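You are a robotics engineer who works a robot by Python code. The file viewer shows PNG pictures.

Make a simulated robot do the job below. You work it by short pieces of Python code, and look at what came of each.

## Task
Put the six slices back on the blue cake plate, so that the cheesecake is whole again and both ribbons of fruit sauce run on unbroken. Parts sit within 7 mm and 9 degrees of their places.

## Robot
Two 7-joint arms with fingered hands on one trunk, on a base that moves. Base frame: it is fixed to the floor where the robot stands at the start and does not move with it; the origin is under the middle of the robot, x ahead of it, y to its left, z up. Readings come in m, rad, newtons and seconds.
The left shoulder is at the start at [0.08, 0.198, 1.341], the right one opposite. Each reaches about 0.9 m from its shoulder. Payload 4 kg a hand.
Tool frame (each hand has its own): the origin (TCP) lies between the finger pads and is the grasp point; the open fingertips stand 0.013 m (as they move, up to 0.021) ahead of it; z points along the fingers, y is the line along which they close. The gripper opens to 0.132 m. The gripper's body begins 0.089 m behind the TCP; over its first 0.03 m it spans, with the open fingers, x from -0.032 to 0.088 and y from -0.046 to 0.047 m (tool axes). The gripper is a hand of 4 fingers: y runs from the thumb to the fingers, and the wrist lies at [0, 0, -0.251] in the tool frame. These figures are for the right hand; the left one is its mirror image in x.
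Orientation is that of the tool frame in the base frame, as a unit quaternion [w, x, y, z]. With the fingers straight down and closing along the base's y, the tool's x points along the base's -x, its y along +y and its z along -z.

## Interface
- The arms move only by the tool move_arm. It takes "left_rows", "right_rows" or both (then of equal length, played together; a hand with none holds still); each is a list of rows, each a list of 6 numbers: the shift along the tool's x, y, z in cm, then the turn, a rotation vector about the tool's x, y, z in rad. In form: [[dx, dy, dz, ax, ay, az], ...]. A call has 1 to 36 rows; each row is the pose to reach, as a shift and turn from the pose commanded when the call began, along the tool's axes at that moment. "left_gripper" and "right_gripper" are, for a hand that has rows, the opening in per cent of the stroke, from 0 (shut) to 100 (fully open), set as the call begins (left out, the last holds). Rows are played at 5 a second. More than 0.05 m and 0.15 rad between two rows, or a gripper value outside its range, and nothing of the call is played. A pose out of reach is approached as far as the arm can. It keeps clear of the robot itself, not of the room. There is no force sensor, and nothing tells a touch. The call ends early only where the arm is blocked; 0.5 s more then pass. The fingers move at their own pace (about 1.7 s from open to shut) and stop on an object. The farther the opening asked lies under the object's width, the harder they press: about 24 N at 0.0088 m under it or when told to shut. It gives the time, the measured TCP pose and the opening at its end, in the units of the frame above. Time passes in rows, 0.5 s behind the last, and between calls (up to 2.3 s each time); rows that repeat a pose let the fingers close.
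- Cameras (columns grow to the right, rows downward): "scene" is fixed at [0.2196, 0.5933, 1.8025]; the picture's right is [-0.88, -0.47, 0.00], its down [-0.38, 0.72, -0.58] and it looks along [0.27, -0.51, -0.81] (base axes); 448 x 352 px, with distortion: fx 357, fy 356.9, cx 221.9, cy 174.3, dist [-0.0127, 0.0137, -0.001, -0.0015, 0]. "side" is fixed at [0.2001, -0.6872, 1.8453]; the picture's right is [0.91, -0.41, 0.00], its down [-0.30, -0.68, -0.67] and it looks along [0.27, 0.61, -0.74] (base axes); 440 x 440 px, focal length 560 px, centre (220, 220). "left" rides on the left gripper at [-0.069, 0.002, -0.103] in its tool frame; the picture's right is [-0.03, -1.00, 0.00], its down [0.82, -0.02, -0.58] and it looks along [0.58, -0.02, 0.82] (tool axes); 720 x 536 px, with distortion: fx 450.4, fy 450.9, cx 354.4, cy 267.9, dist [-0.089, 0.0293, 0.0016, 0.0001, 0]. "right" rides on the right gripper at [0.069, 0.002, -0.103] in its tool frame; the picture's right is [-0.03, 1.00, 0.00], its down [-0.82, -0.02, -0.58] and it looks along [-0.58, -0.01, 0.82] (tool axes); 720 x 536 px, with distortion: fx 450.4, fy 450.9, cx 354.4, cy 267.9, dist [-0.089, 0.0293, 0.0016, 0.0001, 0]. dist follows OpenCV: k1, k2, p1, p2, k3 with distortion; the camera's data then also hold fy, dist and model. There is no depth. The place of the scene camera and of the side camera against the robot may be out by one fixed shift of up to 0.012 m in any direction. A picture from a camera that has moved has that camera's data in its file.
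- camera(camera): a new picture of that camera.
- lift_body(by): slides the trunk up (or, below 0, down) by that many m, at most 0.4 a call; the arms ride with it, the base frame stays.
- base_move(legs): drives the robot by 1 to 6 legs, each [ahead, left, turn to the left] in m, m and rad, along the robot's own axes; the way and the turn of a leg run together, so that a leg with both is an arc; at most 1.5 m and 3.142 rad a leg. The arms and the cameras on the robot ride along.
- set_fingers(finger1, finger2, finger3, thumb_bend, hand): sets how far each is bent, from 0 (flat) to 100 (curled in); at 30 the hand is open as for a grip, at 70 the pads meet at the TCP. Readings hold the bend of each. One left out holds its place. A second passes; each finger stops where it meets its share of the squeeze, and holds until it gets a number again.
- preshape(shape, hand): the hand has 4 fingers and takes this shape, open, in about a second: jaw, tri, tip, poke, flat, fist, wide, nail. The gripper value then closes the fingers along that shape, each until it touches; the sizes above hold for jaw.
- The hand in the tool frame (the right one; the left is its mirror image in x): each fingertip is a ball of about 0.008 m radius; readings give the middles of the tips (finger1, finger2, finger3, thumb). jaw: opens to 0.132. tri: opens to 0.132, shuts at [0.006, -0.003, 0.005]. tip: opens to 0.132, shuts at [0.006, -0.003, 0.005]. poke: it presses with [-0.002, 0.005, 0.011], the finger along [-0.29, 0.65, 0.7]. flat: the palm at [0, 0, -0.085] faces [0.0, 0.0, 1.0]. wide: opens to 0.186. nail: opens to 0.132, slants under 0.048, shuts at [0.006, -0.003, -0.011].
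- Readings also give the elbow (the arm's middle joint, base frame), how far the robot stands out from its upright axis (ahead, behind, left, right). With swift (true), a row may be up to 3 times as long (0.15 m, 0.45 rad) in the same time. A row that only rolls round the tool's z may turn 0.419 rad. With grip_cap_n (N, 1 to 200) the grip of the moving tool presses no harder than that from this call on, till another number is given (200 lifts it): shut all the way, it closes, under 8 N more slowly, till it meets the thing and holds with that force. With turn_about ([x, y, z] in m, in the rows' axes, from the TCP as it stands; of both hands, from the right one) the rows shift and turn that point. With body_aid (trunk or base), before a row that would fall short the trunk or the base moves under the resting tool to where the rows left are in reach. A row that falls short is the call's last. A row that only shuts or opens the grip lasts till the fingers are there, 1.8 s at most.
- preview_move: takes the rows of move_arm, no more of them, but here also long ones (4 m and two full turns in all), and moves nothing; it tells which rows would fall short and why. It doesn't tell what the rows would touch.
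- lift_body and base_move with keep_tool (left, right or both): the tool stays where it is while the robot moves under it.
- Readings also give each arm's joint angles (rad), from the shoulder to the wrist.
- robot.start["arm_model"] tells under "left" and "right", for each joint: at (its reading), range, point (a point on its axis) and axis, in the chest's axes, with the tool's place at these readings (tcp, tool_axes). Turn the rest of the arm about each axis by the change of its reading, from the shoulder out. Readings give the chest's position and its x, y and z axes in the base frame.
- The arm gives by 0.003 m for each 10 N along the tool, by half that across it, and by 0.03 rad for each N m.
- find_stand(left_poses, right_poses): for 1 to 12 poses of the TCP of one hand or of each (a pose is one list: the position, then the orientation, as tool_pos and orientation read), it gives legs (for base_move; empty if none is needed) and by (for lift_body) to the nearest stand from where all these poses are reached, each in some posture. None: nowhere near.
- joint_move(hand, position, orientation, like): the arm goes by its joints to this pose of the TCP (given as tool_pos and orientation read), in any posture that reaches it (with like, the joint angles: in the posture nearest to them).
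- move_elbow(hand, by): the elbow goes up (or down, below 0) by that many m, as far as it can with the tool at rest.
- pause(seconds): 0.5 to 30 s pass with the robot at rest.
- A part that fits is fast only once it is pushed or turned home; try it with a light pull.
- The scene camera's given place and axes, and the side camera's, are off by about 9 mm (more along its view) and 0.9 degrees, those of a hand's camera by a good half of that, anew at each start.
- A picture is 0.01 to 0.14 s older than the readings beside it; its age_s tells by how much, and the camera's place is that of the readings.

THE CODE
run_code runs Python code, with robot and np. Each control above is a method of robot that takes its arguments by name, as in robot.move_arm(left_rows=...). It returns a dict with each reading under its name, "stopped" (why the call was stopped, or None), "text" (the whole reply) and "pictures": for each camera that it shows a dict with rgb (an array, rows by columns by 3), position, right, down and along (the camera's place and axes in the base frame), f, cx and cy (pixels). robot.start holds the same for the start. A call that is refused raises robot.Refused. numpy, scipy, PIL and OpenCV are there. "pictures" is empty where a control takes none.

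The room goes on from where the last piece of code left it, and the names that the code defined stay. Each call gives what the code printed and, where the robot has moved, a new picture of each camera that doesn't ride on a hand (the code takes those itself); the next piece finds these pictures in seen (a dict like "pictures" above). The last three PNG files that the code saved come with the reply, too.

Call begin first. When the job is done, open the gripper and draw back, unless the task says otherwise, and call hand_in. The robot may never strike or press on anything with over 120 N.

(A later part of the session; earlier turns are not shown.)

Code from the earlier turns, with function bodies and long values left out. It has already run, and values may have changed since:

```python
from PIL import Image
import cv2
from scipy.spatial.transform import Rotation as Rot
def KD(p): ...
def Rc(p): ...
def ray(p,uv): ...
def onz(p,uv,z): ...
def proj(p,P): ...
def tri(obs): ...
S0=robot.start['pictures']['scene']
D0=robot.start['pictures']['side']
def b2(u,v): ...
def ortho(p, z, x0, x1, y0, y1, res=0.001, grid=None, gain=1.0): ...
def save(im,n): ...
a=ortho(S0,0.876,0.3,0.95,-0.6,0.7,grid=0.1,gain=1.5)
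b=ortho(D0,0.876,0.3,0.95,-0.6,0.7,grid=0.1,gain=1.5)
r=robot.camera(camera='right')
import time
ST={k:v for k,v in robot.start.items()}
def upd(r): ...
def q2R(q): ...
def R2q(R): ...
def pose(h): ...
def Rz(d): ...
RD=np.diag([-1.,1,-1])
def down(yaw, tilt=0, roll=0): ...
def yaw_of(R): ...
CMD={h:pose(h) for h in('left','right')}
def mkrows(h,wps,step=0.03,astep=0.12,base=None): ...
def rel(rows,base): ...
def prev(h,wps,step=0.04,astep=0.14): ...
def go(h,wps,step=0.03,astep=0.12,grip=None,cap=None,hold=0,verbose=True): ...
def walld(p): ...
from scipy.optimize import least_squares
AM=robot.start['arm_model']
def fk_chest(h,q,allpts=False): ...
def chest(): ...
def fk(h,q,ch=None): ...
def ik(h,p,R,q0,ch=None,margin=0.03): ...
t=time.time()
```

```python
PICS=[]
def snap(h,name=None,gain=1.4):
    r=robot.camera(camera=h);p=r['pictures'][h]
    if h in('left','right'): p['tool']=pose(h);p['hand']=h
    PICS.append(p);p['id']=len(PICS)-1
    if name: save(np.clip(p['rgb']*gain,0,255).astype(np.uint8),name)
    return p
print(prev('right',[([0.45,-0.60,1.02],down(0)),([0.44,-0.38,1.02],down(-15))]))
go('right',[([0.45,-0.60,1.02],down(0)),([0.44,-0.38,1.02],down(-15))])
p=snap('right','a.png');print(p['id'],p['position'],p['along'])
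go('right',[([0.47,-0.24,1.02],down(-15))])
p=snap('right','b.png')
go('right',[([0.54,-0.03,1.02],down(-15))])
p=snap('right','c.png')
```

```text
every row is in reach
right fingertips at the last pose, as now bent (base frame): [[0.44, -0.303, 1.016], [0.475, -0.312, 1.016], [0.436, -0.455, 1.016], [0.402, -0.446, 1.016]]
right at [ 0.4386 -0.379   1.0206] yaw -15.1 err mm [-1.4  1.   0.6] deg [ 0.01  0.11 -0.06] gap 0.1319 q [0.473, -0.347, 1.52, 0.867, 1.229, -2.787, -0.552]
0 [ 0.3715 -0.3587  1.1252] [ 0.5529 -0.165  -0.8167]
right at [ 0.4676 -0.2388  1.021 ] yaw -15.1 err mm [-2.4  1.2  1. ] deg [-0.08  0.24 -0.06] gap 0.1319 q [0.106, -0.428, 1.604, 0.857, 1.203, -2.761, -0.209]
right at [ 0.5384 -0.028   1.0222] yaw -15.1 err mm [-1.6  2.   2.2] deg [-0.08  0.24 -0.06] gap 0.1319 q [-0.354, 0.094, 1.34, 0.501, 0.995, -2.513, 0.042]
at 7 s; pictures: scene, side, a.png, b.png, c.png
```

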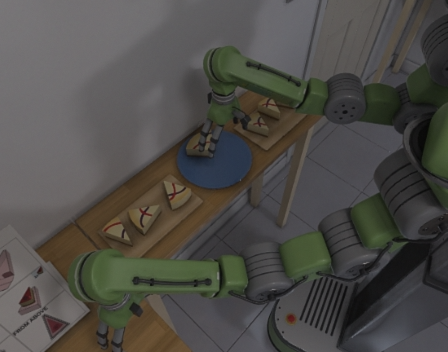

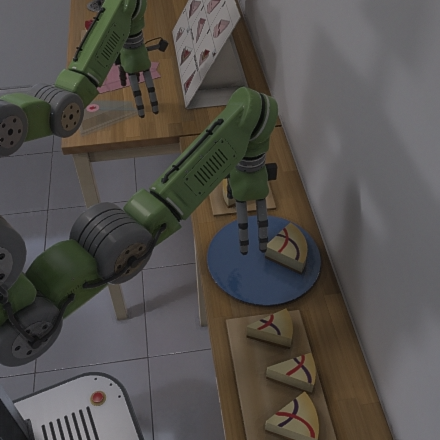

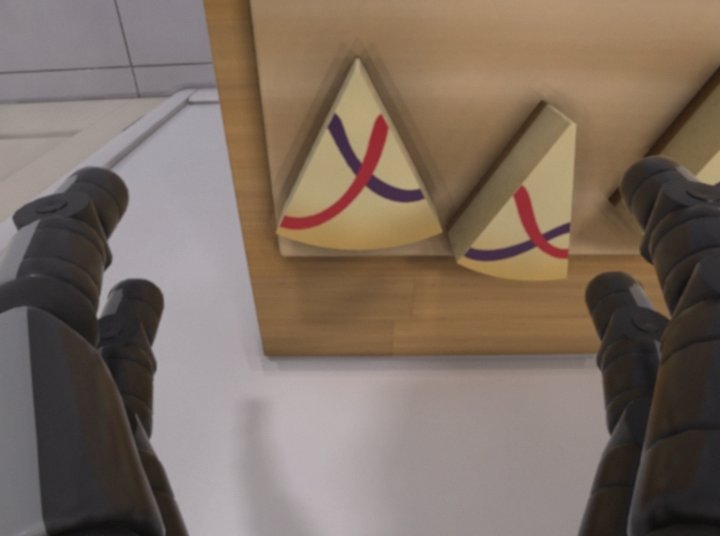

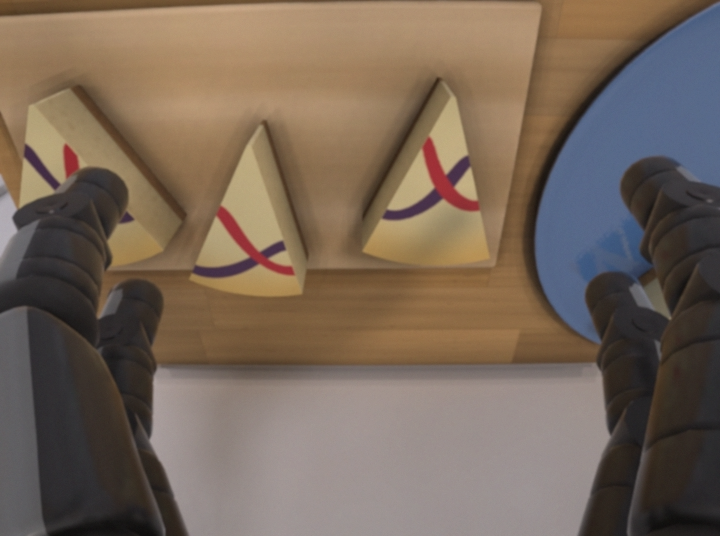

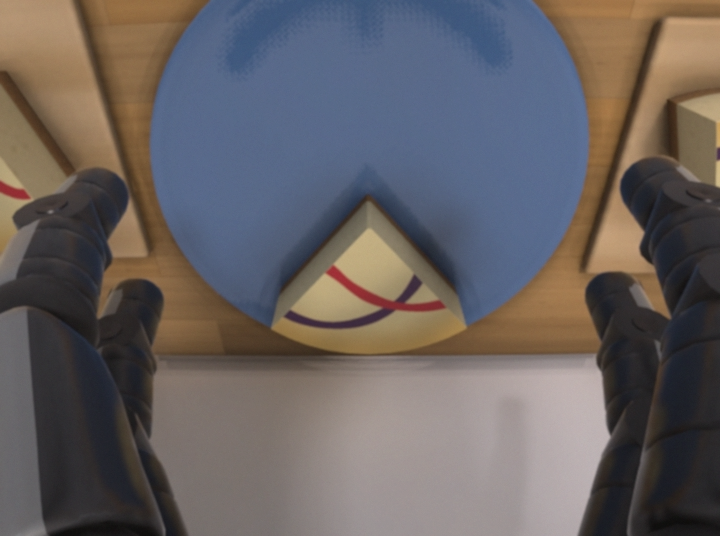

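```python
views=[([0.57,-0.03,1.0],25),([0.59,-0.04,1.0],70),([0.57,-0.02,1.0],-55),([0.59,-0.01,1.0],-100),([0.59,0.04,0.99],-100),([0.56,-0.04,0.97],-15)]
ims=[]
for P,y in views:
    print(walld(P))
    go('right',[(P,down(y))],astep=0.14)
    robot.pause(seconds=0.5)
    p=snap('right');ims.append(np.clip(p['rgb']*1.4,0,255).astype(np.uint8))
save(np.vstack([np.hstack(ims[:2]),np.hstack(ims[2:4]),np.hstack(ims[4:])]),'a.png')
```

```text
0.15950169000000006
right at [ 0.5679 -0.0291  1.0015] yaw 25.4 err mm [-2.1  0.9  1.5] deg [-0.11 -0.02  0.43] gap 0.1319 q [-0.335, 0.257, 1.042, 0.63, 0.979, -2.496, -0.698]
0.13755492000000008
right at [ 0.5887 -0.0387  1.0006] yaw 69.9 err mm [-1.3  1.3  0.6] deg [ 0.13 -0.19 -0.11] gap 0.1319 q [-0.304, 0.377, 0.843, 0.737, 1.021, -2.545, -1.468]
0.16218846
right at [ 0.5685 -0.0179  1.002 ] yaw -55.0 err mm [-1.5  2.1  2. ] deg [-0.41 -0.04 -0.03] gap 0.1319 q [-0.354, 0.255, 1.237, 0.339, 0.841, -2.307, 0.592]
0.14561523000000007
right at [ 0.5891 -0.0076  0.9998] yaw -99.8 err mm [-0.9  2.4 -0.2] deg [-0.09 -0.07  0.18] gap 0.1319 q [-0.358, 0.394, 1.141, 0.26, 0.806, -2.251, 1.337]
0.15904907999999998
right at [0.5875 0.0416 0.9906] yaw -100.0 err mm [-2.5  1.6  0.6] deg [-0.4   0.12  0.02] gap 0.1319 q [-0.442, 0.513, 0.984, 0.271, 0.777, -2.206, 1.395]
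0.16644492
right at [ 0.5573 -0.0377  0.9715] yaw -14.8 err mm [-2.7  2.3  1.5] deg [-0.04 -0.34  0.18] gap 0.1319 q [-0.321, 0.175, 1.063, 0.679, 0.951, -2.457, -0.04]
at 22 s; pictures: scene, side, a.png
```

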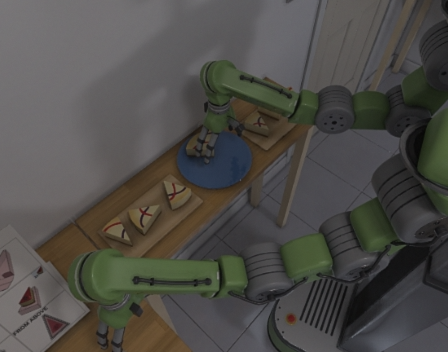

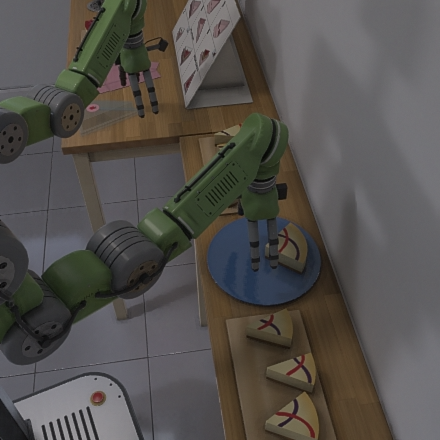

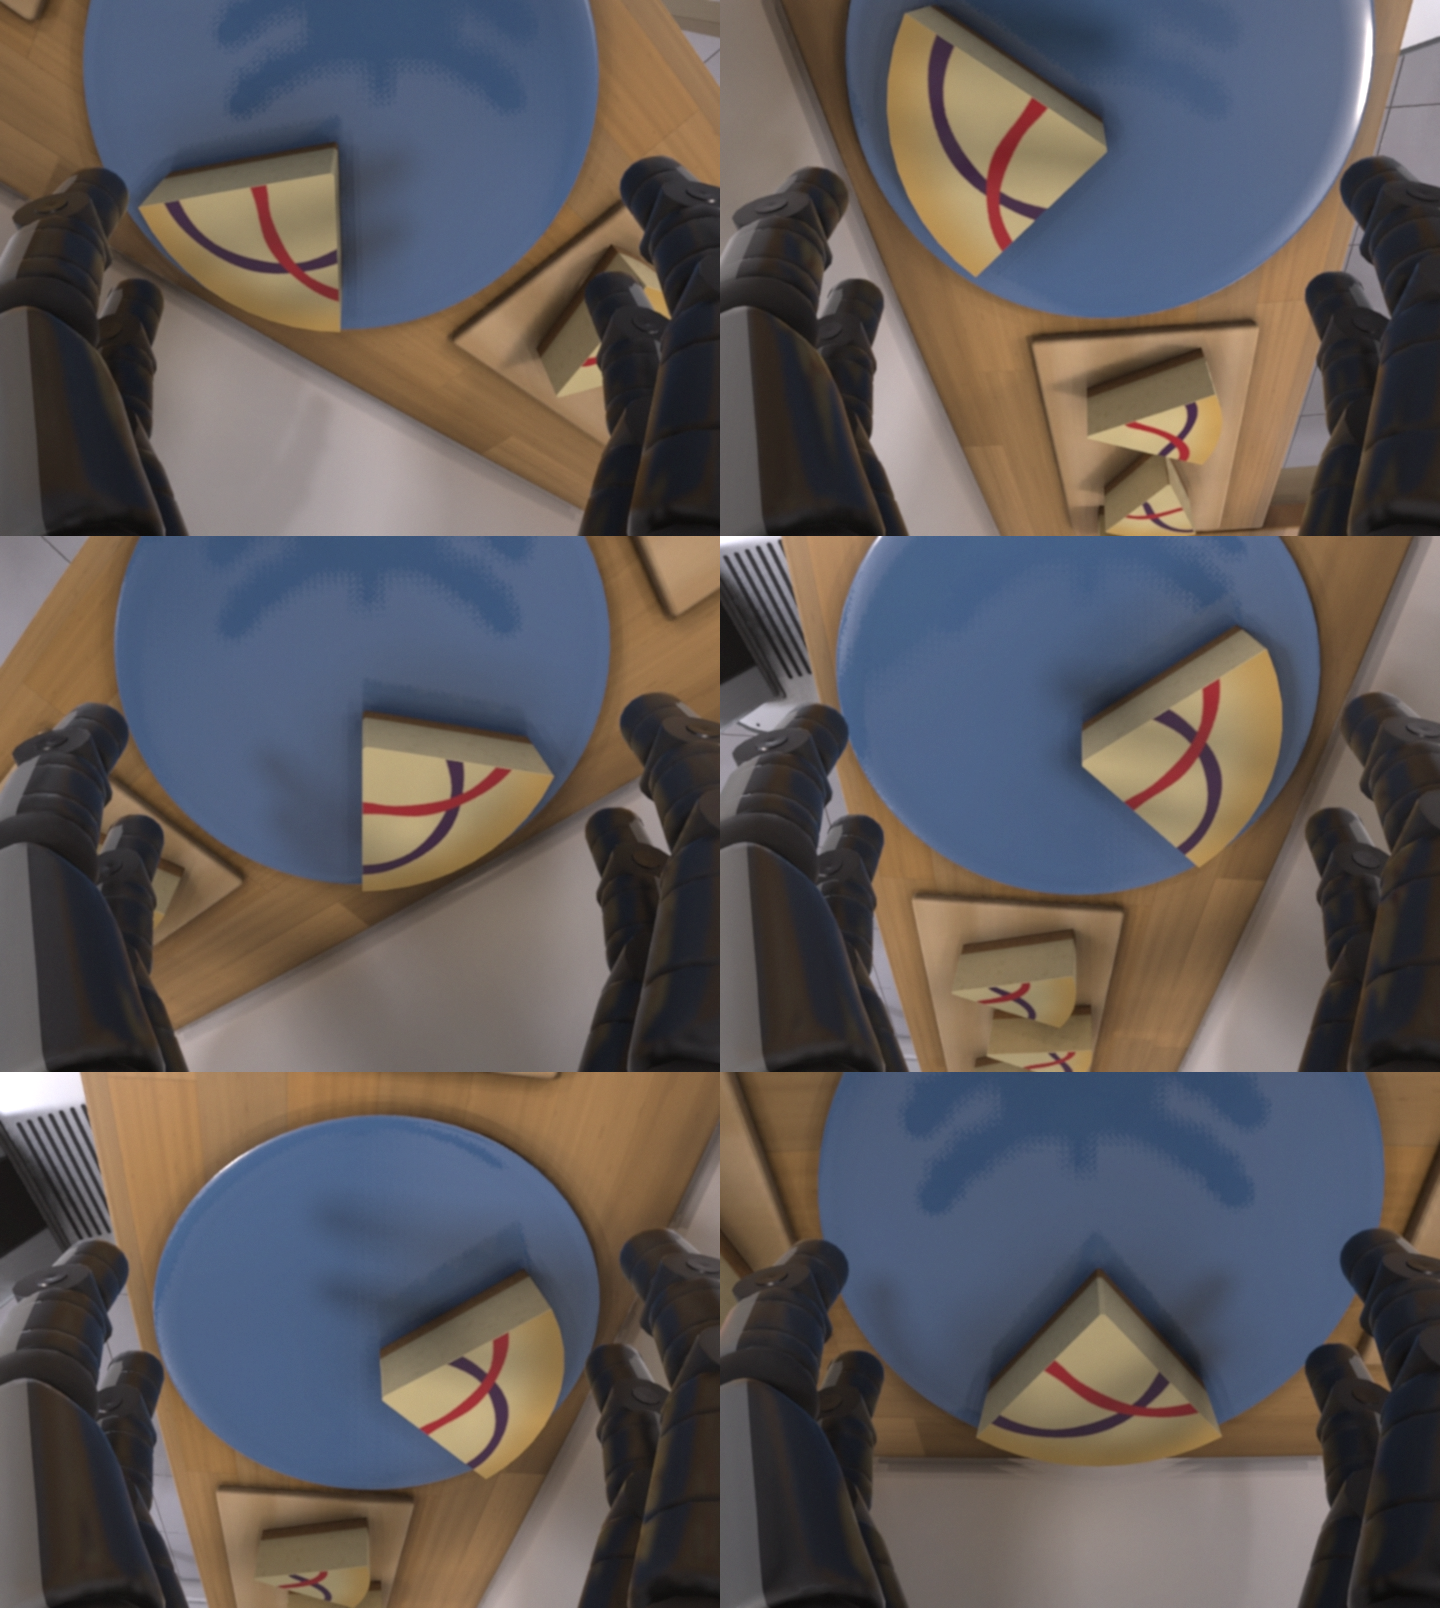

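```python
obsR={2:dict(at=(371,227),ab=(369,196),A=(271,328),B=(467,326),X=(394,305)),
3:dict(at=(331,175),ab=(336,144),A=(139,207),B=(340,331),X=(289,265)),
4:dict(at=(387,151),ab=(383,123),A=(185,13),B=(256,277),X=(274,193)),
5:dict(at=(363,210),ab=(364,177),B=(554,239),A=(362,354),X=(456,266)),
6:dict(at=(362,230),ab=(362,195),B=(547,114),A=(478,331),X=(480,207)),
7:dict(at=(382,328),ab=(380,285),B=(551,238),A=(487,406),X=(488,314)),
8:dict(at=(382,240),ab=(379,198),A=(256,365),B=(501,365),X=(416,337))}
for i in range(9):
    p=PICS[i];tp,tR=p['tool'];print(i,tR.T@(p['position']-tp),np.degrees(Rot.from_matrix(tR.T@Rc(p)).as_rotvec()))
def corr(p,x):
    q=dict(p);R=Rc(p);q['position']=np.array(p['position'])+R@x[:3];R2=R@Rot.from_rotvec(x[3:6]).as_matrix()
    q['right'],q['down'],q['along']=R2.T;return q
def BA(obs,names,X0):
    def f(v):
        x=v[:6];P=v[6:].reshape(-1,3);r=[]
        for i,o in obs.items():
            q=corr(PICS[i],x)
            for k,uv in o.items(): r+=list(proj(q,P[names.index(k)])[0]-uv)
        return np.r_[r,x[:3]/0.004,x[3:]/0.008]
    s=least_squares(f,np.r_[np.zeros(6),np.ravel(X0)],x_scale=0.001)
    cov=np.linalg.inv(s.jac.T@s.jac)
    return s,np.sqrt(np.diag(cov))
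names=['at','ab','A','B','X']
X0=[tri([(PICS[i],o[k]) for i,o in obsR.items()])[0] for k in names];print(np.array(X0))
s,sd=BA(obsR,names,X0);print(s.x[:6],sd[:6]);print(s.x[6:].reshape(-1,3),sd[6:]);print(s.fun[:-6].reshape(-1,10).round(1))
```

```text
0 [ 0.0703  0.0021 -0.1045] [-27.4058 -28.1577  88.319 ]
1 [ 0.0697  0.0029 -0.1032] [-27.3925 -28.0544  88.3618]
2 [ 0.0711  0.0018 -0.1034] [-27.6231 -28.1767  88.3577]
3 [ 0.0708  0.0037 -0.1024] [-27.353  -28.1092  88.4038]
4 [ 0.0683  0.0034 -0.1041] [-27.3371 -28.0678  88.4188]
5 [ 0.069   0.0002 -0.1024] [-27.3505 -27.9949  88.2792]
6 [ 0.0686  0.0004 -0.1051] [-27.4486 -28.2776  88.2337]
7 [ 0.0699  0.0015 -0.1049] [-27.4205 -27.8653  88.1692]
8 [ 0.0702  0.0022 -0.1027] [-27.3099 -28.1382  88.4583]
[[ 0.5799 -0.0355  0.9333]
 [ 0.58   -0.0355  0.899 ]
 [ 0.6291 -0.1085  0.9318]
 [ 0.6587  0.0013  0.9341]
 [ 0.6312 -0.0351  0.9335]]
[-0.0018  0.004  -0.      0.0155 -0.0231  0.0079] [0.0007 0.0024 0.0033 0.0033 0.0033 0.0036]
[[ 0.578  -0.0389  0.9338]
 [ 0.578  -0.0392  0.8979]
 [ 0.6257 -0.1126  0.9324]
 [ 0.6582 -0.0043  0.9328]
 [ 0.6294 -0.0397  0.9333]] [0.0002 0.0002 0.004  0.0002 0.0002 0.0041 0.0005 0.0005 0.0041 0.0004 0.0004 0.004  0.0003 0.0003 0.004 ]
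[[-1.5 -0.4 -0.8 -0.6  0.8 -1.2 -0.4  0.6  0.7 -0.8]
 [ 1.5  2.3  0.3  3.4 -0.1  2.4 -0.8  3.3  2.5  5.7]
 [ 2.5 -3.7  2.5 -2.6  1.8 -2.4  1.1 -2.5  0.5 -2.5]
 [ 0.8 -0.2 -0.6 -0.2  0.3 -0.5  1.2 -0.4 -0.6 -1.4]
 [-1.  -2.  -0.7 -1.5 -1.6 -0.4  1.1 -0.3 -2.   0.7]
 [-0.3 -1.  -0.6 -1.7 -0.1 -1.2 -0.6  0.2  0.1 -3.3]
 [-0.5  3.7 -1.1  2.8 -0.3  1.  -0.1  1.3 -4.5  3.1]]
at 22 s; pictures: none, as the robot has not moved
```

```python
r=upd(robot.pause(seconds=1));p=snap('right');tp,tR=p['tool'];print(tp,tR.T@(p['position']-tp),p['position'],PICS[8]['position'])
go('right',[([0.54,-0.08,1.02],down(-15)),([0.47,-0.31,1.0],down(-15))]);upd(robot.pause(seconds=0.5))
p=snap('right','a.png');tp,tR=p['tool'];print(p['id'],tp,tR.T@(p['position']-tp))
w=[([0.52,0.40,1.02],down(0)),([0.58,0.33,1.02],down(-90)),([0.63,0.33,1.02],down(-195))]
print(prev('left',w))
```

```text
[ 0.5575 -0.0375  0.9714] [ 0.0707  0.0015 -0.1027] [ 0.4893 -0.0175  1.0738] [ 0.4894 -0.0175  1.0738]
right at [ 0.4678 -0.3076  1.0023] yaw -15.1 err mm [-2.2  2.4  2.3] deg [-0.01 -0.11 -0.06] gap 0.1319 q [0.283, -0.356, 1.517, 0.855, 1.152, -2.702, -0.442]
10 [ 0.4679 -0.3074  1.0025] [ 0.0692  0.0002 -0.1022]
left hand would fall short: row 28, 29 (row 28: joint 6, 7 at its end (1 is at the shoulder); short by 0.003 m and 3.176 rad; another posture of the arm reaches the last pose; with body_aid the robot looks for a place from which the rows are in reach)
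left fingertips at the last pose, as now bent (base frame): [[0.593, 0.264, 1.016], [0.628, 0.255, 1.016], [0.666, 0.398, 1.016], [0.631, 0.407, 1.016]]
at 27 s; pictures: scene, side, a.png
```

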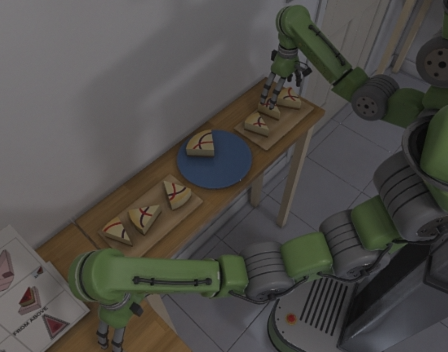

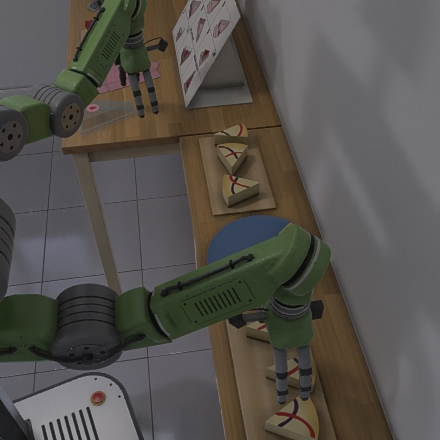

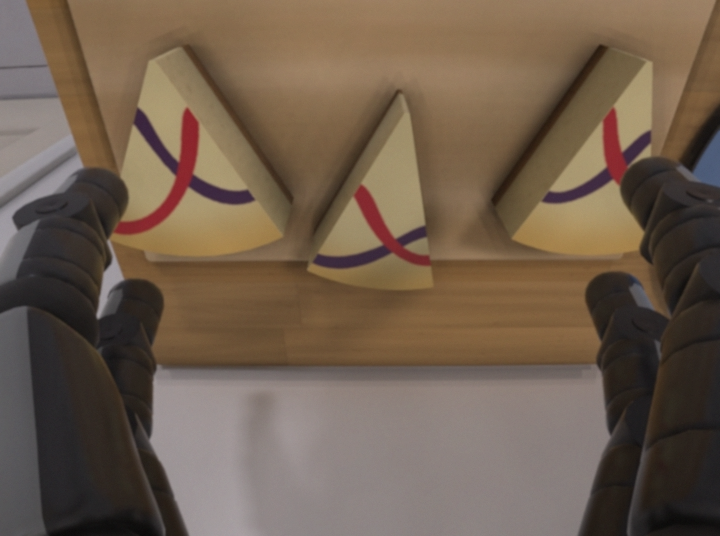

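```python
w=[([0.52,0.40,1.02],down(0)),([0.58,0.33,1.02],down(-90))]
print(prev('left',w))
go('left',w)
w=[([0.62,0.33,1.02],down(-195))]
t=prev('left',w);print(t)
ims=[]
if t.startswith('every'):
    go('left',w);upd(robot.pause(seconds=0.5))
    p=snap('left');ims.append(p)
    go('left',[([0.60,0.25,1.01],down(-195))]);upd(robot.pause(seconds=0.5))
    p=snap('left');ims.append(p)
    go('left',[([0.58,0.16,1.01],down(-195))]);upd(robot.pause(seconds=0.5))
    p=snap('left');ims.append(p)
    for p,n in zip(ims,'abc'): save(np.clip(p['rgb']*1.4,0,255).astype(np.uint8),n+'.png');print(p['id'])
```

```text
every row is in reach
left fingertips at the last pose, as now bent (base frame): [[0.654, 0.313, 1.016], [0.654, 0.349, 1.016], [0.506, 0.349, 1.016], [0.506, 0.313, 1.016]]
left at [0.5777 0.3297 1.0221] yaw -89.7 err mm [-2.3 -0.3  2.1] deg [-0.08 -0.08  0.32] gap 0.1318 q [0.264, 0.272, 1.115, 0.555, 2.138, 2.525, 1.878]
every row is in reach
left fingertips at the last pose, as now bent (base frame): [[0.583, 0.264, 1.016], [0.618, 0.255, 1.016], [0.656, 0.398, 1.016], [0.621, 0.407, 1.016]]
left at [0.62   0.3315 1.0212] yaw 164.9 err mm [0.  1.5 1.2] deg [ 0.03  0.23 -0.06] gap 0.1318 q [0.244, 0.499, 1.059, 0.251, 2.314, 2.278, 0.239]
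left at [0.6015 0.2494 1.0125] yaw 165.2 err mm [ 1.5 -0.6  2.5] deg [0.24 0.08 0.18] gap 0.1318 q [0.101, 0.284, 1.222, 0.349, 2.262, 2.354, 0.333]
left at [0.5784 0.1607 1.0114] yaw 165.2 err mm [-1.6  0.7  1.4] deg [0.13 0.1  0.18] gap 0.1318 q [-0.073, 0.154, 1.304, 0.435, 2.21, 2.428, 0.456]
11
12
13
at 39 s; pictures: scene, side, a.png, b.png, c.png
```

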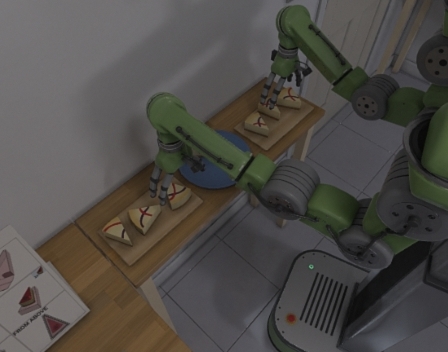

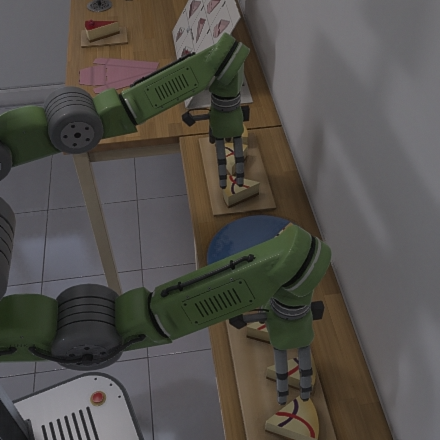

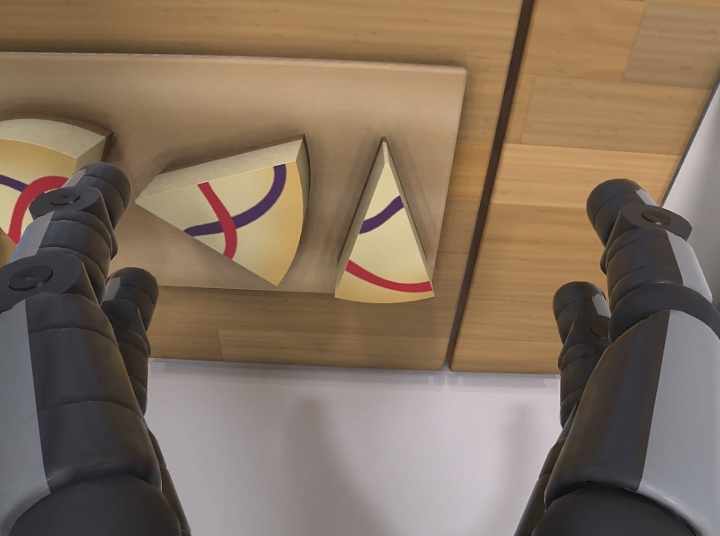

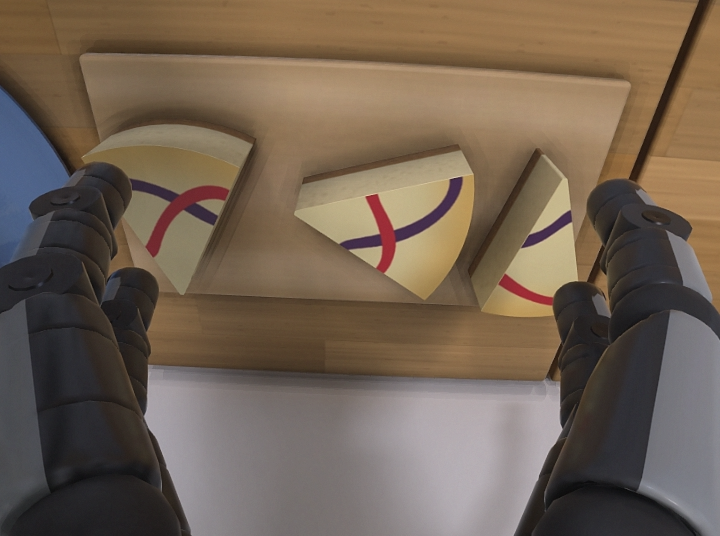

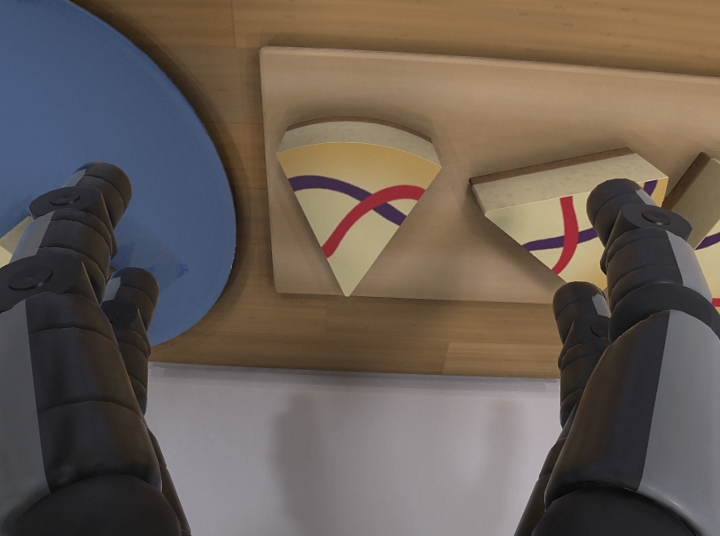

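```python
views=[([0.56,0.0,1.0],-195),([0.57,-0.02,0.99],-145),([0.59,-0.02,1.0],-105),([0.58,-0.03,1.0],-190),([0.57,-0.0,0.99],-240),([0.59,0.02,0.99],-285)]
ims=[]
for P,y in views:
    go('left',[(P,down(y))],astep=0.14)
    upd(robot.pause(seconds=0.5))
    p=snap('left');ims.append(np.clip(p['rgb']*1.3,0,255).astype(np.uint8));print(p['id'])
save(np.vstack([np.hstack(ims[:2]),np.hstack(ims[2:4]),np.hstack(ims[4:])]),'a.png')
```

```text
left at [ 0.5584 -0.0018  1.0035] yaw 165.3 err mm [-1.6 -1.8  3.5] deg [0.37 0.18 0.3 ] gap 0.1318 q [-0.396, 0.26, 1.133, 0.489, 2.22, 2.41, 0.791]
14
left at [ 0.5699 -0.0191  0.9903] yaw -145.0 err mm [-0.1  0.9  0.3] deg [-0.25  0.04  0.02] gap 0.1318 q [-0.415, 0.375, 0.874, 0.651, 2.21, 2.436, 1.662]
15
left at [ 0.5894 -0.0194  1.0012] yaw -104.9 err mm [-0.6  0.6  1.2] deg [-0.05  0.25  0.14] gap 0.1318 q [-0.401, 0.517, 0.681, 0.731, 2.157, 2.503, 2.299]
16
left at [ 0.579  -0.0289  1.0011] yaw 169.9 err mm [-1.   1.1  1.1] deg [-0.01 -0.11 -0.1 ] gap 0.1318 q [-0.428, 0.429, 0.906, 0.524, 2.262, 2.356, 0.942]
17
left at [0.5696 0.0018 0.9907] yaw 120.0 err mm [-0.4  1.8  0.7] deg [-0.04  0.16 -0.  ] gap 0.1318 q [-0.38, 0.291, 1.105, 0.426, 2.306, 2.295, 0.065]
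18
left at [0.5905 0.0214 0.9905] yaw 75.2 err mm [0.5 1.4 0.5] deg [-0.3   0.2   0.21] gap 0.1318 q [-0.332, 0.36, 1.124, 0.276, 2.375, 2.19, -0.7]
19
at 54 s; pictures: scene, side, a.png
```

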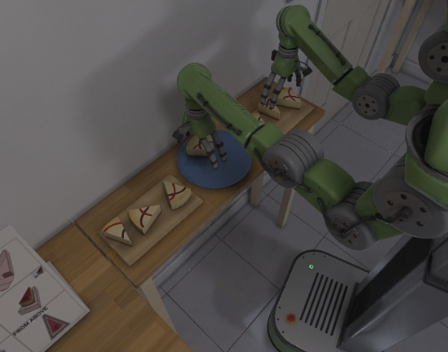

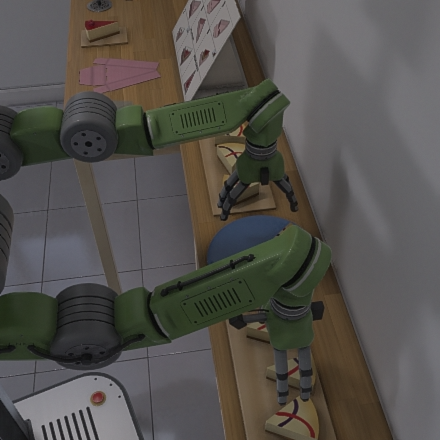

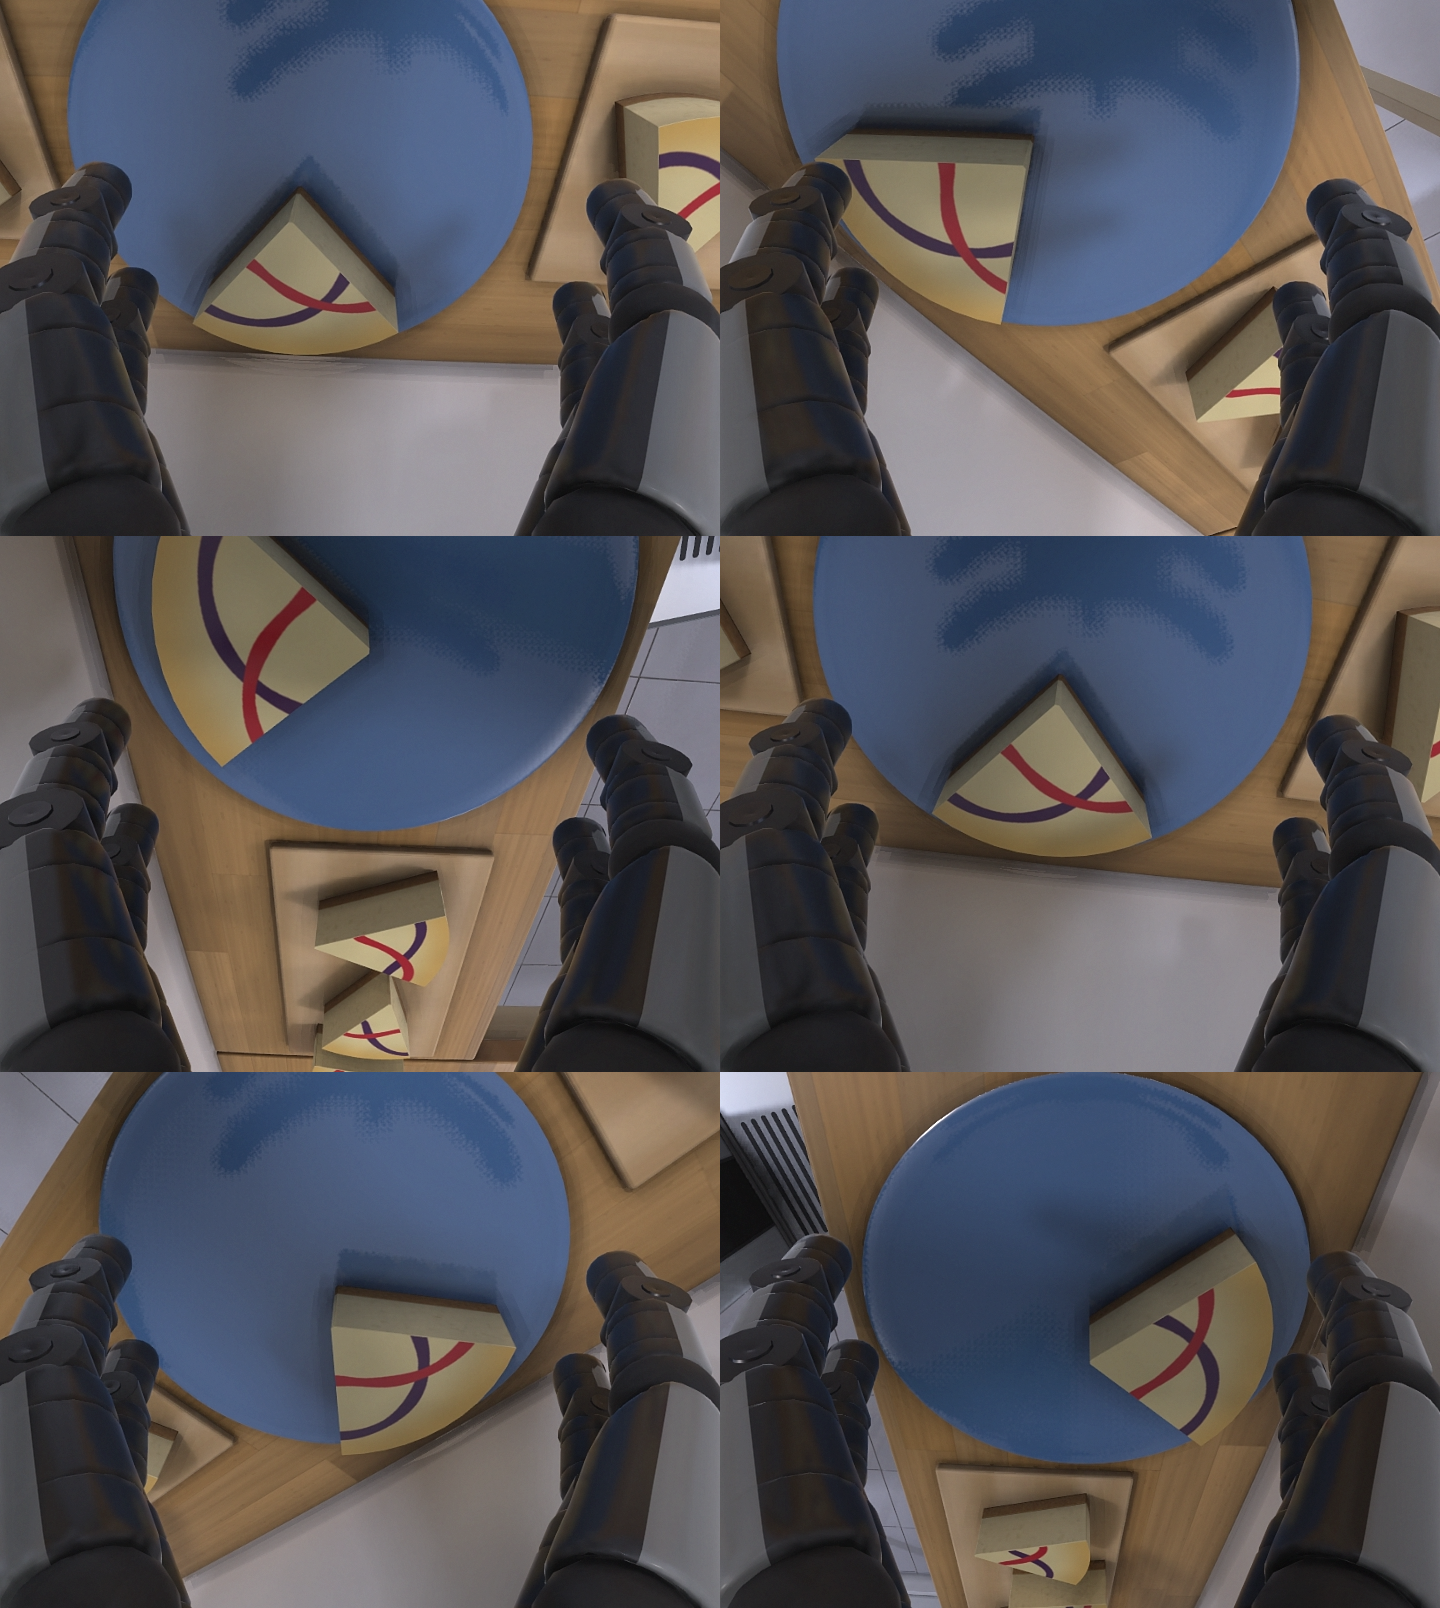

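```python
obsL={14:dict(at=(294,222),ab=(299,189),A=(193,324),B=(399,333),X=(321,305)),
15:dict(at=(307,167),ab=(312,138),A=(96,159),B=(281,324),X=(242,249)),
16:dict(at=(369,117),ab=(369,88),B=(222,230),X=(252,147)),
17:dict(at=(336,167),ab=(340,139),A=(213,278),B=(432,302),X=(352,261)),
18:dict(at=(331,257),ab=(336,215),B=(516,276),A=(343,383),X=(422,301)),
19:dict(at=(370,290),ab=(370,250),B=(537,190),A=(481,374),X=(477,272))}
NOM={}
for h in('left','right'):
    L=[p for p in PICS if p.get('hand')==h]
    t=np.mean([p['tool'][1].T@(p['position']-p['tool'][0]) for p in L],0)
    R=Rot.from_matrix([p['tool'][1].T@Rc(p) for p in L]).mean().as_matrix()
    NOM[h]=(t,R);print(h,t,R.T)
NOM['right']=(np.array([0.0695,0.002,-0.1033]),NOM['right'][1]);NOM['left']=(np.array([-0.0695,0.002,-0.1033]),NOM['left'][1])
def fusedtool(p):
    t,R=NOM[p['hand']];tp,tR=p['tool']
    R2=Rc(p)@R.T
    Rm=Rot.from_matrix([tR,R2]).mean().as_matrix()
    return (tp+p['position']-Rm@t)/2,Rm
def camfrom(p,tp,tR,x):
    t,R=NOM[p['hand']];q=dict(p)
    q['position']=tp+tR@(t+x[:3]);R2=tR@R@Rot.from_rotvec(x[3:6]).as_matrix()
    q['right'],q['down'],q['along']=R2.T;return q
TIPS={'right':[((0.018,-0.0738,0.005),(99,196)),((0.018,0.0738,0.005),(651,186)),((-0.018,-0.0738,0.005),(137,304)),((-0.018,0.0738,0.005),(612,297))],
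'left':[((-0.018,0.0738,0.005),(101,191)),((-0.018,-0.0738,0.005),(616,208)),((0.018,0.0738,0.005),(134,292)),((0.018,-0.0738,0.005),(577,305))]}
obs={**obsR,**obsL};ids=list(obs)
FT={i:fusedtool(PICS[i]) for i in ids}
def f(v,wt=1/3):
    xs={'right':v[:6],'left':v[6:12]};P=v[12:27].reshape(-1,3);E=v[27:].reshape(-1,6);r=[]
    for j,i in enumerate(ids):
        p=PICS[i];tp,tR=FT[i]
        q=camfrom(p,tp+E[j,:3],Rot.from_rotvec(E[j,3:]).as_matrix()@tR,xs[p['hand']])
        ks=list(obs[i]);r+=list((proj(q,P[[names.index(k) for k in ks]])-np.array([obs[i][k] for k in ks])).ravel())
    for h,i in(('right',2),('left',14)):
        q=camfrom(PICS[i],np.zeros(3),np.eye(3),xs[h])
        r+=list(wt*(proj(q,[a for a,b in TIPS[h]])-np.array([b for a,b in TIPS[h]])).ravel())
    return np.r_[r,v[:3]/0.005,v[3:6]/0.01,v[6:9]/0.005,v[9:12]/0.01,(E[:,:3]/0.0007).ravel(),(E[:,3:]/0.0025).ravel()]
s=least_squares(f,np.r_[np.zeros(12),np.ravel(X0),np.zeros(6*len(ids))],x_scale=0.001)
sd=np.sqrt(np.diag(np.linalg.inv(s.jac.T@s.jac)))
print(s.x[:12].reshape(2,6),sd[:12].reshape(2,6));print(s.x[12:27].reshape(-1,3),sd[12:15]);n=sum(len(o) for o in obs.values())*2
print(s.fun[:n].std(),s.fun[n:n+16].round(1)*3,s.x[27:].reshape(-1,6).std(0))
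CAL={'right':s.x[:6],'left':s.x[6:12]}
def cal(p):
    tp,tR=fusedtool(p);return camfrom(p,tp,tR,CAL[p['hand']])
ims=[]
for h,i in(('right',2),('left',14)):
    q=camfrom(PICS[i],np.zeros(3),np.eye(3),CAL[h]);im=np.clip(PICS[i]['rgb']*2.0,0,255).astype(np.uint8).copy()
    for a,b in TIPS[h]:
        d=np.random.randn(3000,3);d/=np.linalg.norm(d,axis=1,keepdims=True)
        uv=proj(q,np.array(a)+0.008*d);cv2.polylines(im,[cv2.convexHull((uv*8).astype(np.int32))],True,(0,255,0),1,cv2.LINE_AA,3)
    ims.append(cv2.resize(im[130:360],None,fx=2,fy=2))
save(np.vstack(ims),'a.png')
```

```text
left [-0.0682  0.0017 -0.1036] [[-0.0255 -0.9997  0.0001]
 [ 0.8163 -0.0208 -0.5773]
 [ 0.5771 -0.0147  0.8165]]
right [ 0.0698  0.0018 -0.1034] [[-0.0257  0.9997 -0.0004]
 [-0.8158 -0.0212 -0.5779]
 [-0.5777 -0.0145  0.8161]]
[[-0.0023 -0.0043  0.0017  0.0106 -0.0083 -0.0045]
 [-0.0055 -0.001  -0.0053 -0.0033 -0.0139 -0.0075]] [[0.0006 0.0009 0.0006 0.004  0.0044 0.0035]
 [0.0007 0.001  0.0007 0.0044 0.0048 0.0036]]
[[ 0.5796 -0.0389  0.929 ]
 [ 0.5798 -0.0395  0.8924]
 [ 0.6284 -0.1121  0.9284]
 [ 0.6595 -0.0026  0.9285]
 [ 0.6309 -0.0391  0.9286]] [0.0003 0.0003 0.001 ]
1.1069859799687092 [-2.4  1.2  1.2  0.3 -1.2 -2.1  0.9 -2.4  1.5  1.8  0.  -0.3  0.  -0.6  1.2 -1.2] [0.0005 0.0006 0.0004 0.0006 0.0007 0.0007]
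at 54 s; pictures: a.png
```

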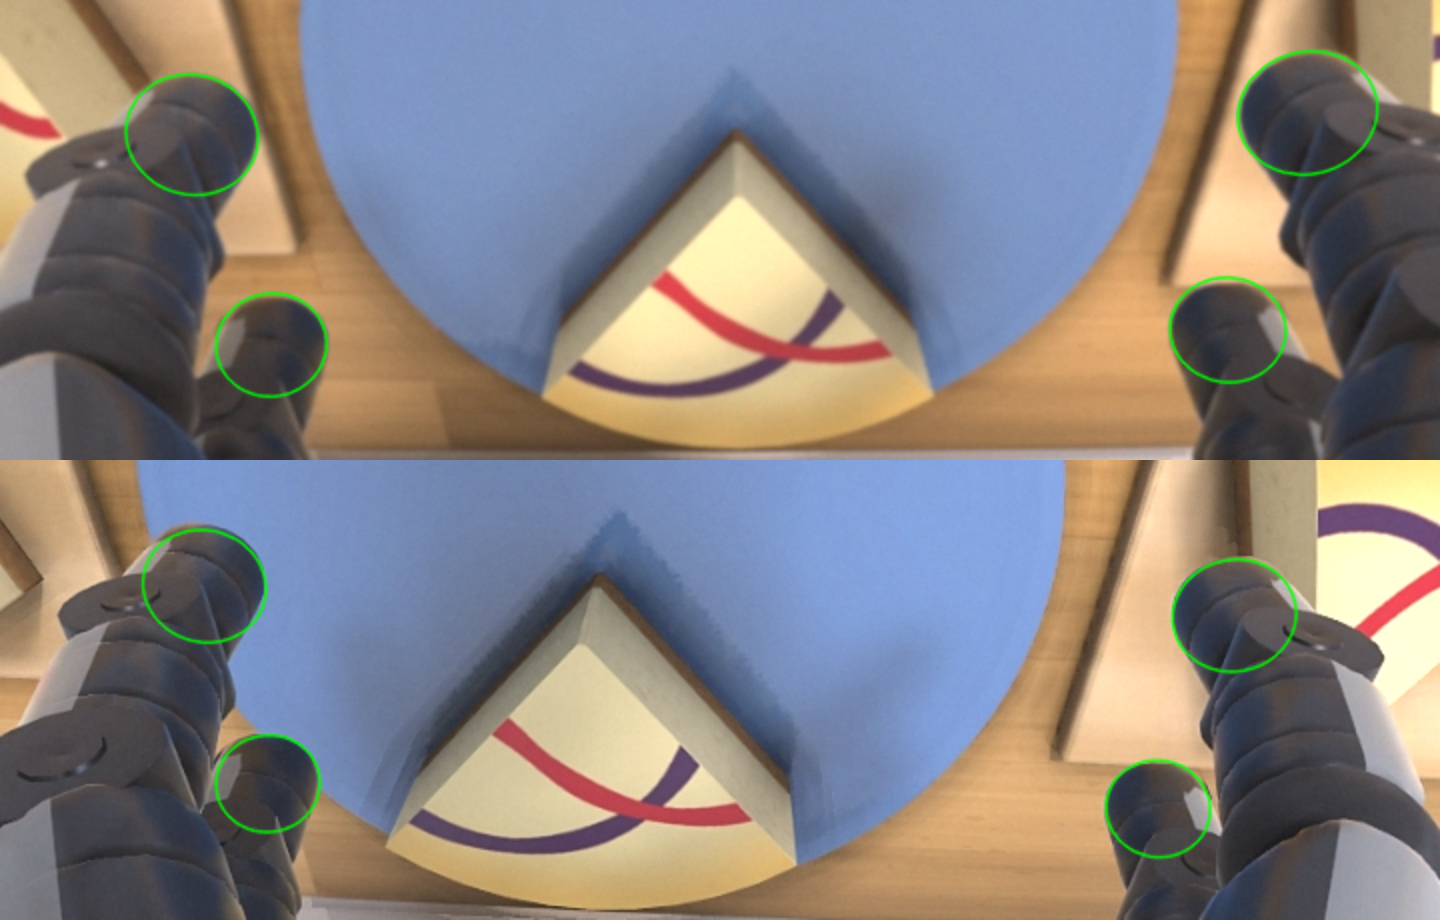

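```python
C=np.array([0.5797,-0.0390]);ZT=0.9287;ZP=0.8925;RC=0.088
def T(*o): return tri([(cal(PICS[i]),uv) for i,uv in o])
print('R2 cornerL',T((0,(457,263)),(1,(190,278)),(10,(307,268))))
print('R2 cornerR',T((0,(567,279)),(1,(302,294)),(10,(433,288))))
print('R3 apex bottom',T((1,(76,85)),(10,(186,45))))
print('R2 apex bottom',T((0,(543,100)),(1,(264,120)),(10,(399,90))))
print('L2 apex top',T((11,(135,201)),(12,(294,213)),(13,(485,216))))
print('L2 apex bottom',T((12,(303,178)),(13,(470,179))))
print('L2 corner bottom',T((11,(304,134)),(12,(458,144)),(13,(628,147))))
print('L1 apex top',T((12,(183,294)),(13,(347,297)),(16,(315,412))))
print('board L corner',T((12,(80,54)),(13,(260,47)),(14,(607,15))))
print('table back edge/gap corner')
raw={'P':(8,(382,240),(256,365),(501,365),[(330,294),(275,348),(473,337),(444,306)]),
'R3':(0,(358,62),(277,233),(442,232),[(283,221),(333,121),(383,121),(421,194)]),
'R2':(10,(404,96),(307,268),(433,288),[(358,191),(314,260),(430,260),(426,232)]),
'R1':(1,(455,97),(363,252),(489,262),[(427,144),(386,215),(478,206),(467,162)]),
'L3':(11,(388,157),(335,297),(434,296),[(348,266),(361,226),(431,287),(401,203)]),
'L2':(12,(294,213),(424,299),(474,174),[(381,269),(344,245),(372,196),(456,179)]),
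'L1':(13,(347,297),(441,166),(277,154),[(421,192),(402,219),(327,251),(292,184)])}
SL={}
for k,(i,a,c1,c2,rb) in raw.items():
    z=ZT if k=='P' else 0.927
    q=cal(PICS[i]);P=onz(q,[a,c1,c2]+rb,z)[:,:2];d=P[1:]-P[0];r=np.linalg.norm(d,axis=1)*1000;an=np.degrees(np.arctan2(d[:,1],d[:,0]))
    print(k,P[0],'R',r[:2].round(1),'ang',an[:2].round(1),'w %.1f'%((an[1]-an[0])%360),'first edge red,purple',r[2:4].round(0),'second',r[4:].round(0))
```

```text
R2 cornerL (array([ 0.5125, -0.3512,  0.9277]), [np.float64(0.0008150834937658194), np.float64(0.000678557748747313), np.float64(0.00017696935387121284)])
R2 cornerR (array([ 0.5388, -0.2957,  0.9293]), [np.float64(0.0003513981219879151), np.float64(0.0008633809564509705), np.float64(0.000513726739638799)])
R3 apex bottom (array([ 0.4072, -0.3733,  0.8932]), [np.float64(0.0007059103174215233), np.float64(0.0007059103174215202)])
R2 apex bottom (array([ 0.4536, -0.2896,  0.8899]), [np.float64(0.0002024384026225907), np.float64(0.0007537265938022139), np.float64(0.0006787401650662119)])
L2 apex top (array([0.6213, 0.2131, 0.9287]), [np.float64(0.00040467754411588043), np.float64(0.0005982727237271175), np.float64(0.0009415702528571859)])
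L2 apex bottom (array([0.6198, 0.2136, 0.8909]), [np.float64(0.00039159729942699387), np.float64(0.0003915972994270091)])
L2 corner bottom (array([0.6203, 0.2997, 0.8888]), [np.float64(0.0002063882917609514), np.float64(0.00047646638209016586), np.float64(0.00028165800568214476)])
L1 apex top (array([0.6554, 0.1367, 0.9295]), [np.float64(0.0008490567616841509), np.float64(0.0004141992060115359), np.float64(0.0006425927119665968)])
board L corner (array([0.5307, 0.1214, 0.8828]), [np.float64(0.000870080770368145), np.float64(0.0007068056935215673), np.float64(0.0008971819817225897)])
table back edge/gap corner
P [ 0.5778 -0.0385] R [88.1 88.6] ang [-55.9  24.2] w 80.1 first edge red,purple [33. 73.] second [65. 42.]
R3 [ 0.4046 -0.3735] R [90.4 90.4] ang [-43.2  11.4] w 54.6 first edge red,purple [83. 27.] second [27. 66.]
R2 [ 0.4479 -0.2887] R [90.2 93.7] ang [-44.   -4.3] w 39.6 first edge red,purple [43. 84.] second [77. 61.]
R1 [ 0.4586 -0.1975] R [86.9 88.3] ang [-42.7   1.9] w 44.5 first edge red,purple [23. 63.] second [54. 30.]
L3 [0.6289 0.3431] R [89.5 89.2] ang [-31.1   6.3] w 37.5 first edge red,purple [66. 40.] second [82. 25.]
L2 [0.6215 0.2126] R [86.5 87.5] ang [38.6 90.6] w 52.1 first edge red,purple [55. 30.] second [39. 79.]
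L1 [0.6575 0.1358] R [88.1 87.5] ang [ 137.  -172.9] w 50.0 first edge red,purple [73. 56.] second [32. 72.]
at 54 s; pictures: none, as the robot has not moved
```

```python
print('table back right corner',onz(cal(PICS[0]),[(267,355)],0.882))
print('board R corner',T((0,(281,255)),(10,(146,260))), T((1,(496,266)),(2,(149,256))))
print('board L corner',T((2,(584,272)),(3,(454,342)),(13,(275,292)),(14,(529,279)),(16,(271,309))))
print('board L corner2',T((12,(80,54)),(13,(260,47)),(14,(607,15)),(16,(491,317))))
for i,uv in((0,[(300,355),(560,354)]),(1,[(200,364),(560,364)]),(2,[(200,355),(560,354)]),(13,[(170,364),(540,377)]),(11,[(170,359),(540,373)])):
    P=onz(cal(PICS[i]),uv,0.882);print(i,P[:,:2].ravel(),[round(walld(p),4) for p in P])
# plate edge
for i in(7,19,14,3):
    q=cal(PICS[i]);im=PICS[i]['rgb'].astype(int)
    m=((im[...,2]-im[...,0])>22).astype(np.uint8)
    n,lab,st,_=cv2.connectedComponentsWithStats(m);m=(lab==1+np.argmax(st[1:,4])).astype(np.uint8)
    c=max(cv2.findContours(m,cv2.RETR_EXTERNAL,cv2.CHAIN_APPROX_NONE)[0],key=len)[:,0]
    P=onz(q,c,ZP)[:,:2];r=np.linalg.norm(P-C,axis=1);P=P[(r>0.112)&(r<0.135)]
    s=least_squares(lambda v:np.linalg.norm(P-v[:2],axis=1)-v[2],[*C,0.12],loss='cauchy',f_scale=0.0007);print(i,s.x)
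save(cv2.resize(np.clip(PICS[19]['rgb'][0:420,130:620]*1.8,0,255).astype(np.uint8),None,fx=2.5,fy=2.5,interpolation=cv2.INTER_CUBIC),'a.png')
```

```text
table back right corner [[ 0.5897 -0.4997  0.882 ]]
board R corner (array([ 0.5043, -0.4525,  0.89  ]), [np.float64(1.0526209676191085e-05), np.float64(1.0526209676017033e-05)]) (array([ 0.5815, -0.185 ,  0.8872]), [np.float64(0.0008837514895813494), np.float64(0.0008837514895814267)])
board L corner (array([0.6728, 0.0814, 0.8874]), [np.float64(0.00010715457453601829), np.float64(0.001586649079731272), np.float64(0.0008655803548295385), np.float64(0.0010161663883960748), np.float64(0.00036177996450919366)])
board L corner2 (array([0.5313, 0.122 , 0.884 ]), [np.float64(0.0013361247362364697), np.float64(0.000802921463239802), np.float64(0.0013700473895491836), np.float64(0.002160238729875019)])
0 [ 0.5965 -0.4755  0.6514 -0.2857] [np.float64(0.0143), np.float64(0.0124)]
1 [ 0.6133 -0.4137  0.6905 -0.1459] [np.float64(0.0147), np.float64(0.0123)]
2 [ 0.6763 -0.1998  0.7518  0.0654] [np.float64(0.0115), np.float64(0.01)]
13 [ 0.7276 -0.0262  0.8055  0.2547] [np.float64(0.0088), np.float64(0.0092)]
11 [0.7734 0.1376 0.8553 0.4285] [np.float64(0.0087), np.float64(0.008)]
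7 [ 0.5766 -0.038   0.1197]
19 [ 0.5782 -0.0369  0.1199]
14 [ 0.577  -0.0384  0.1201]
3 [ 0.5753 -0.0395  0.1198]
at 54 s; pictures: a.png
```

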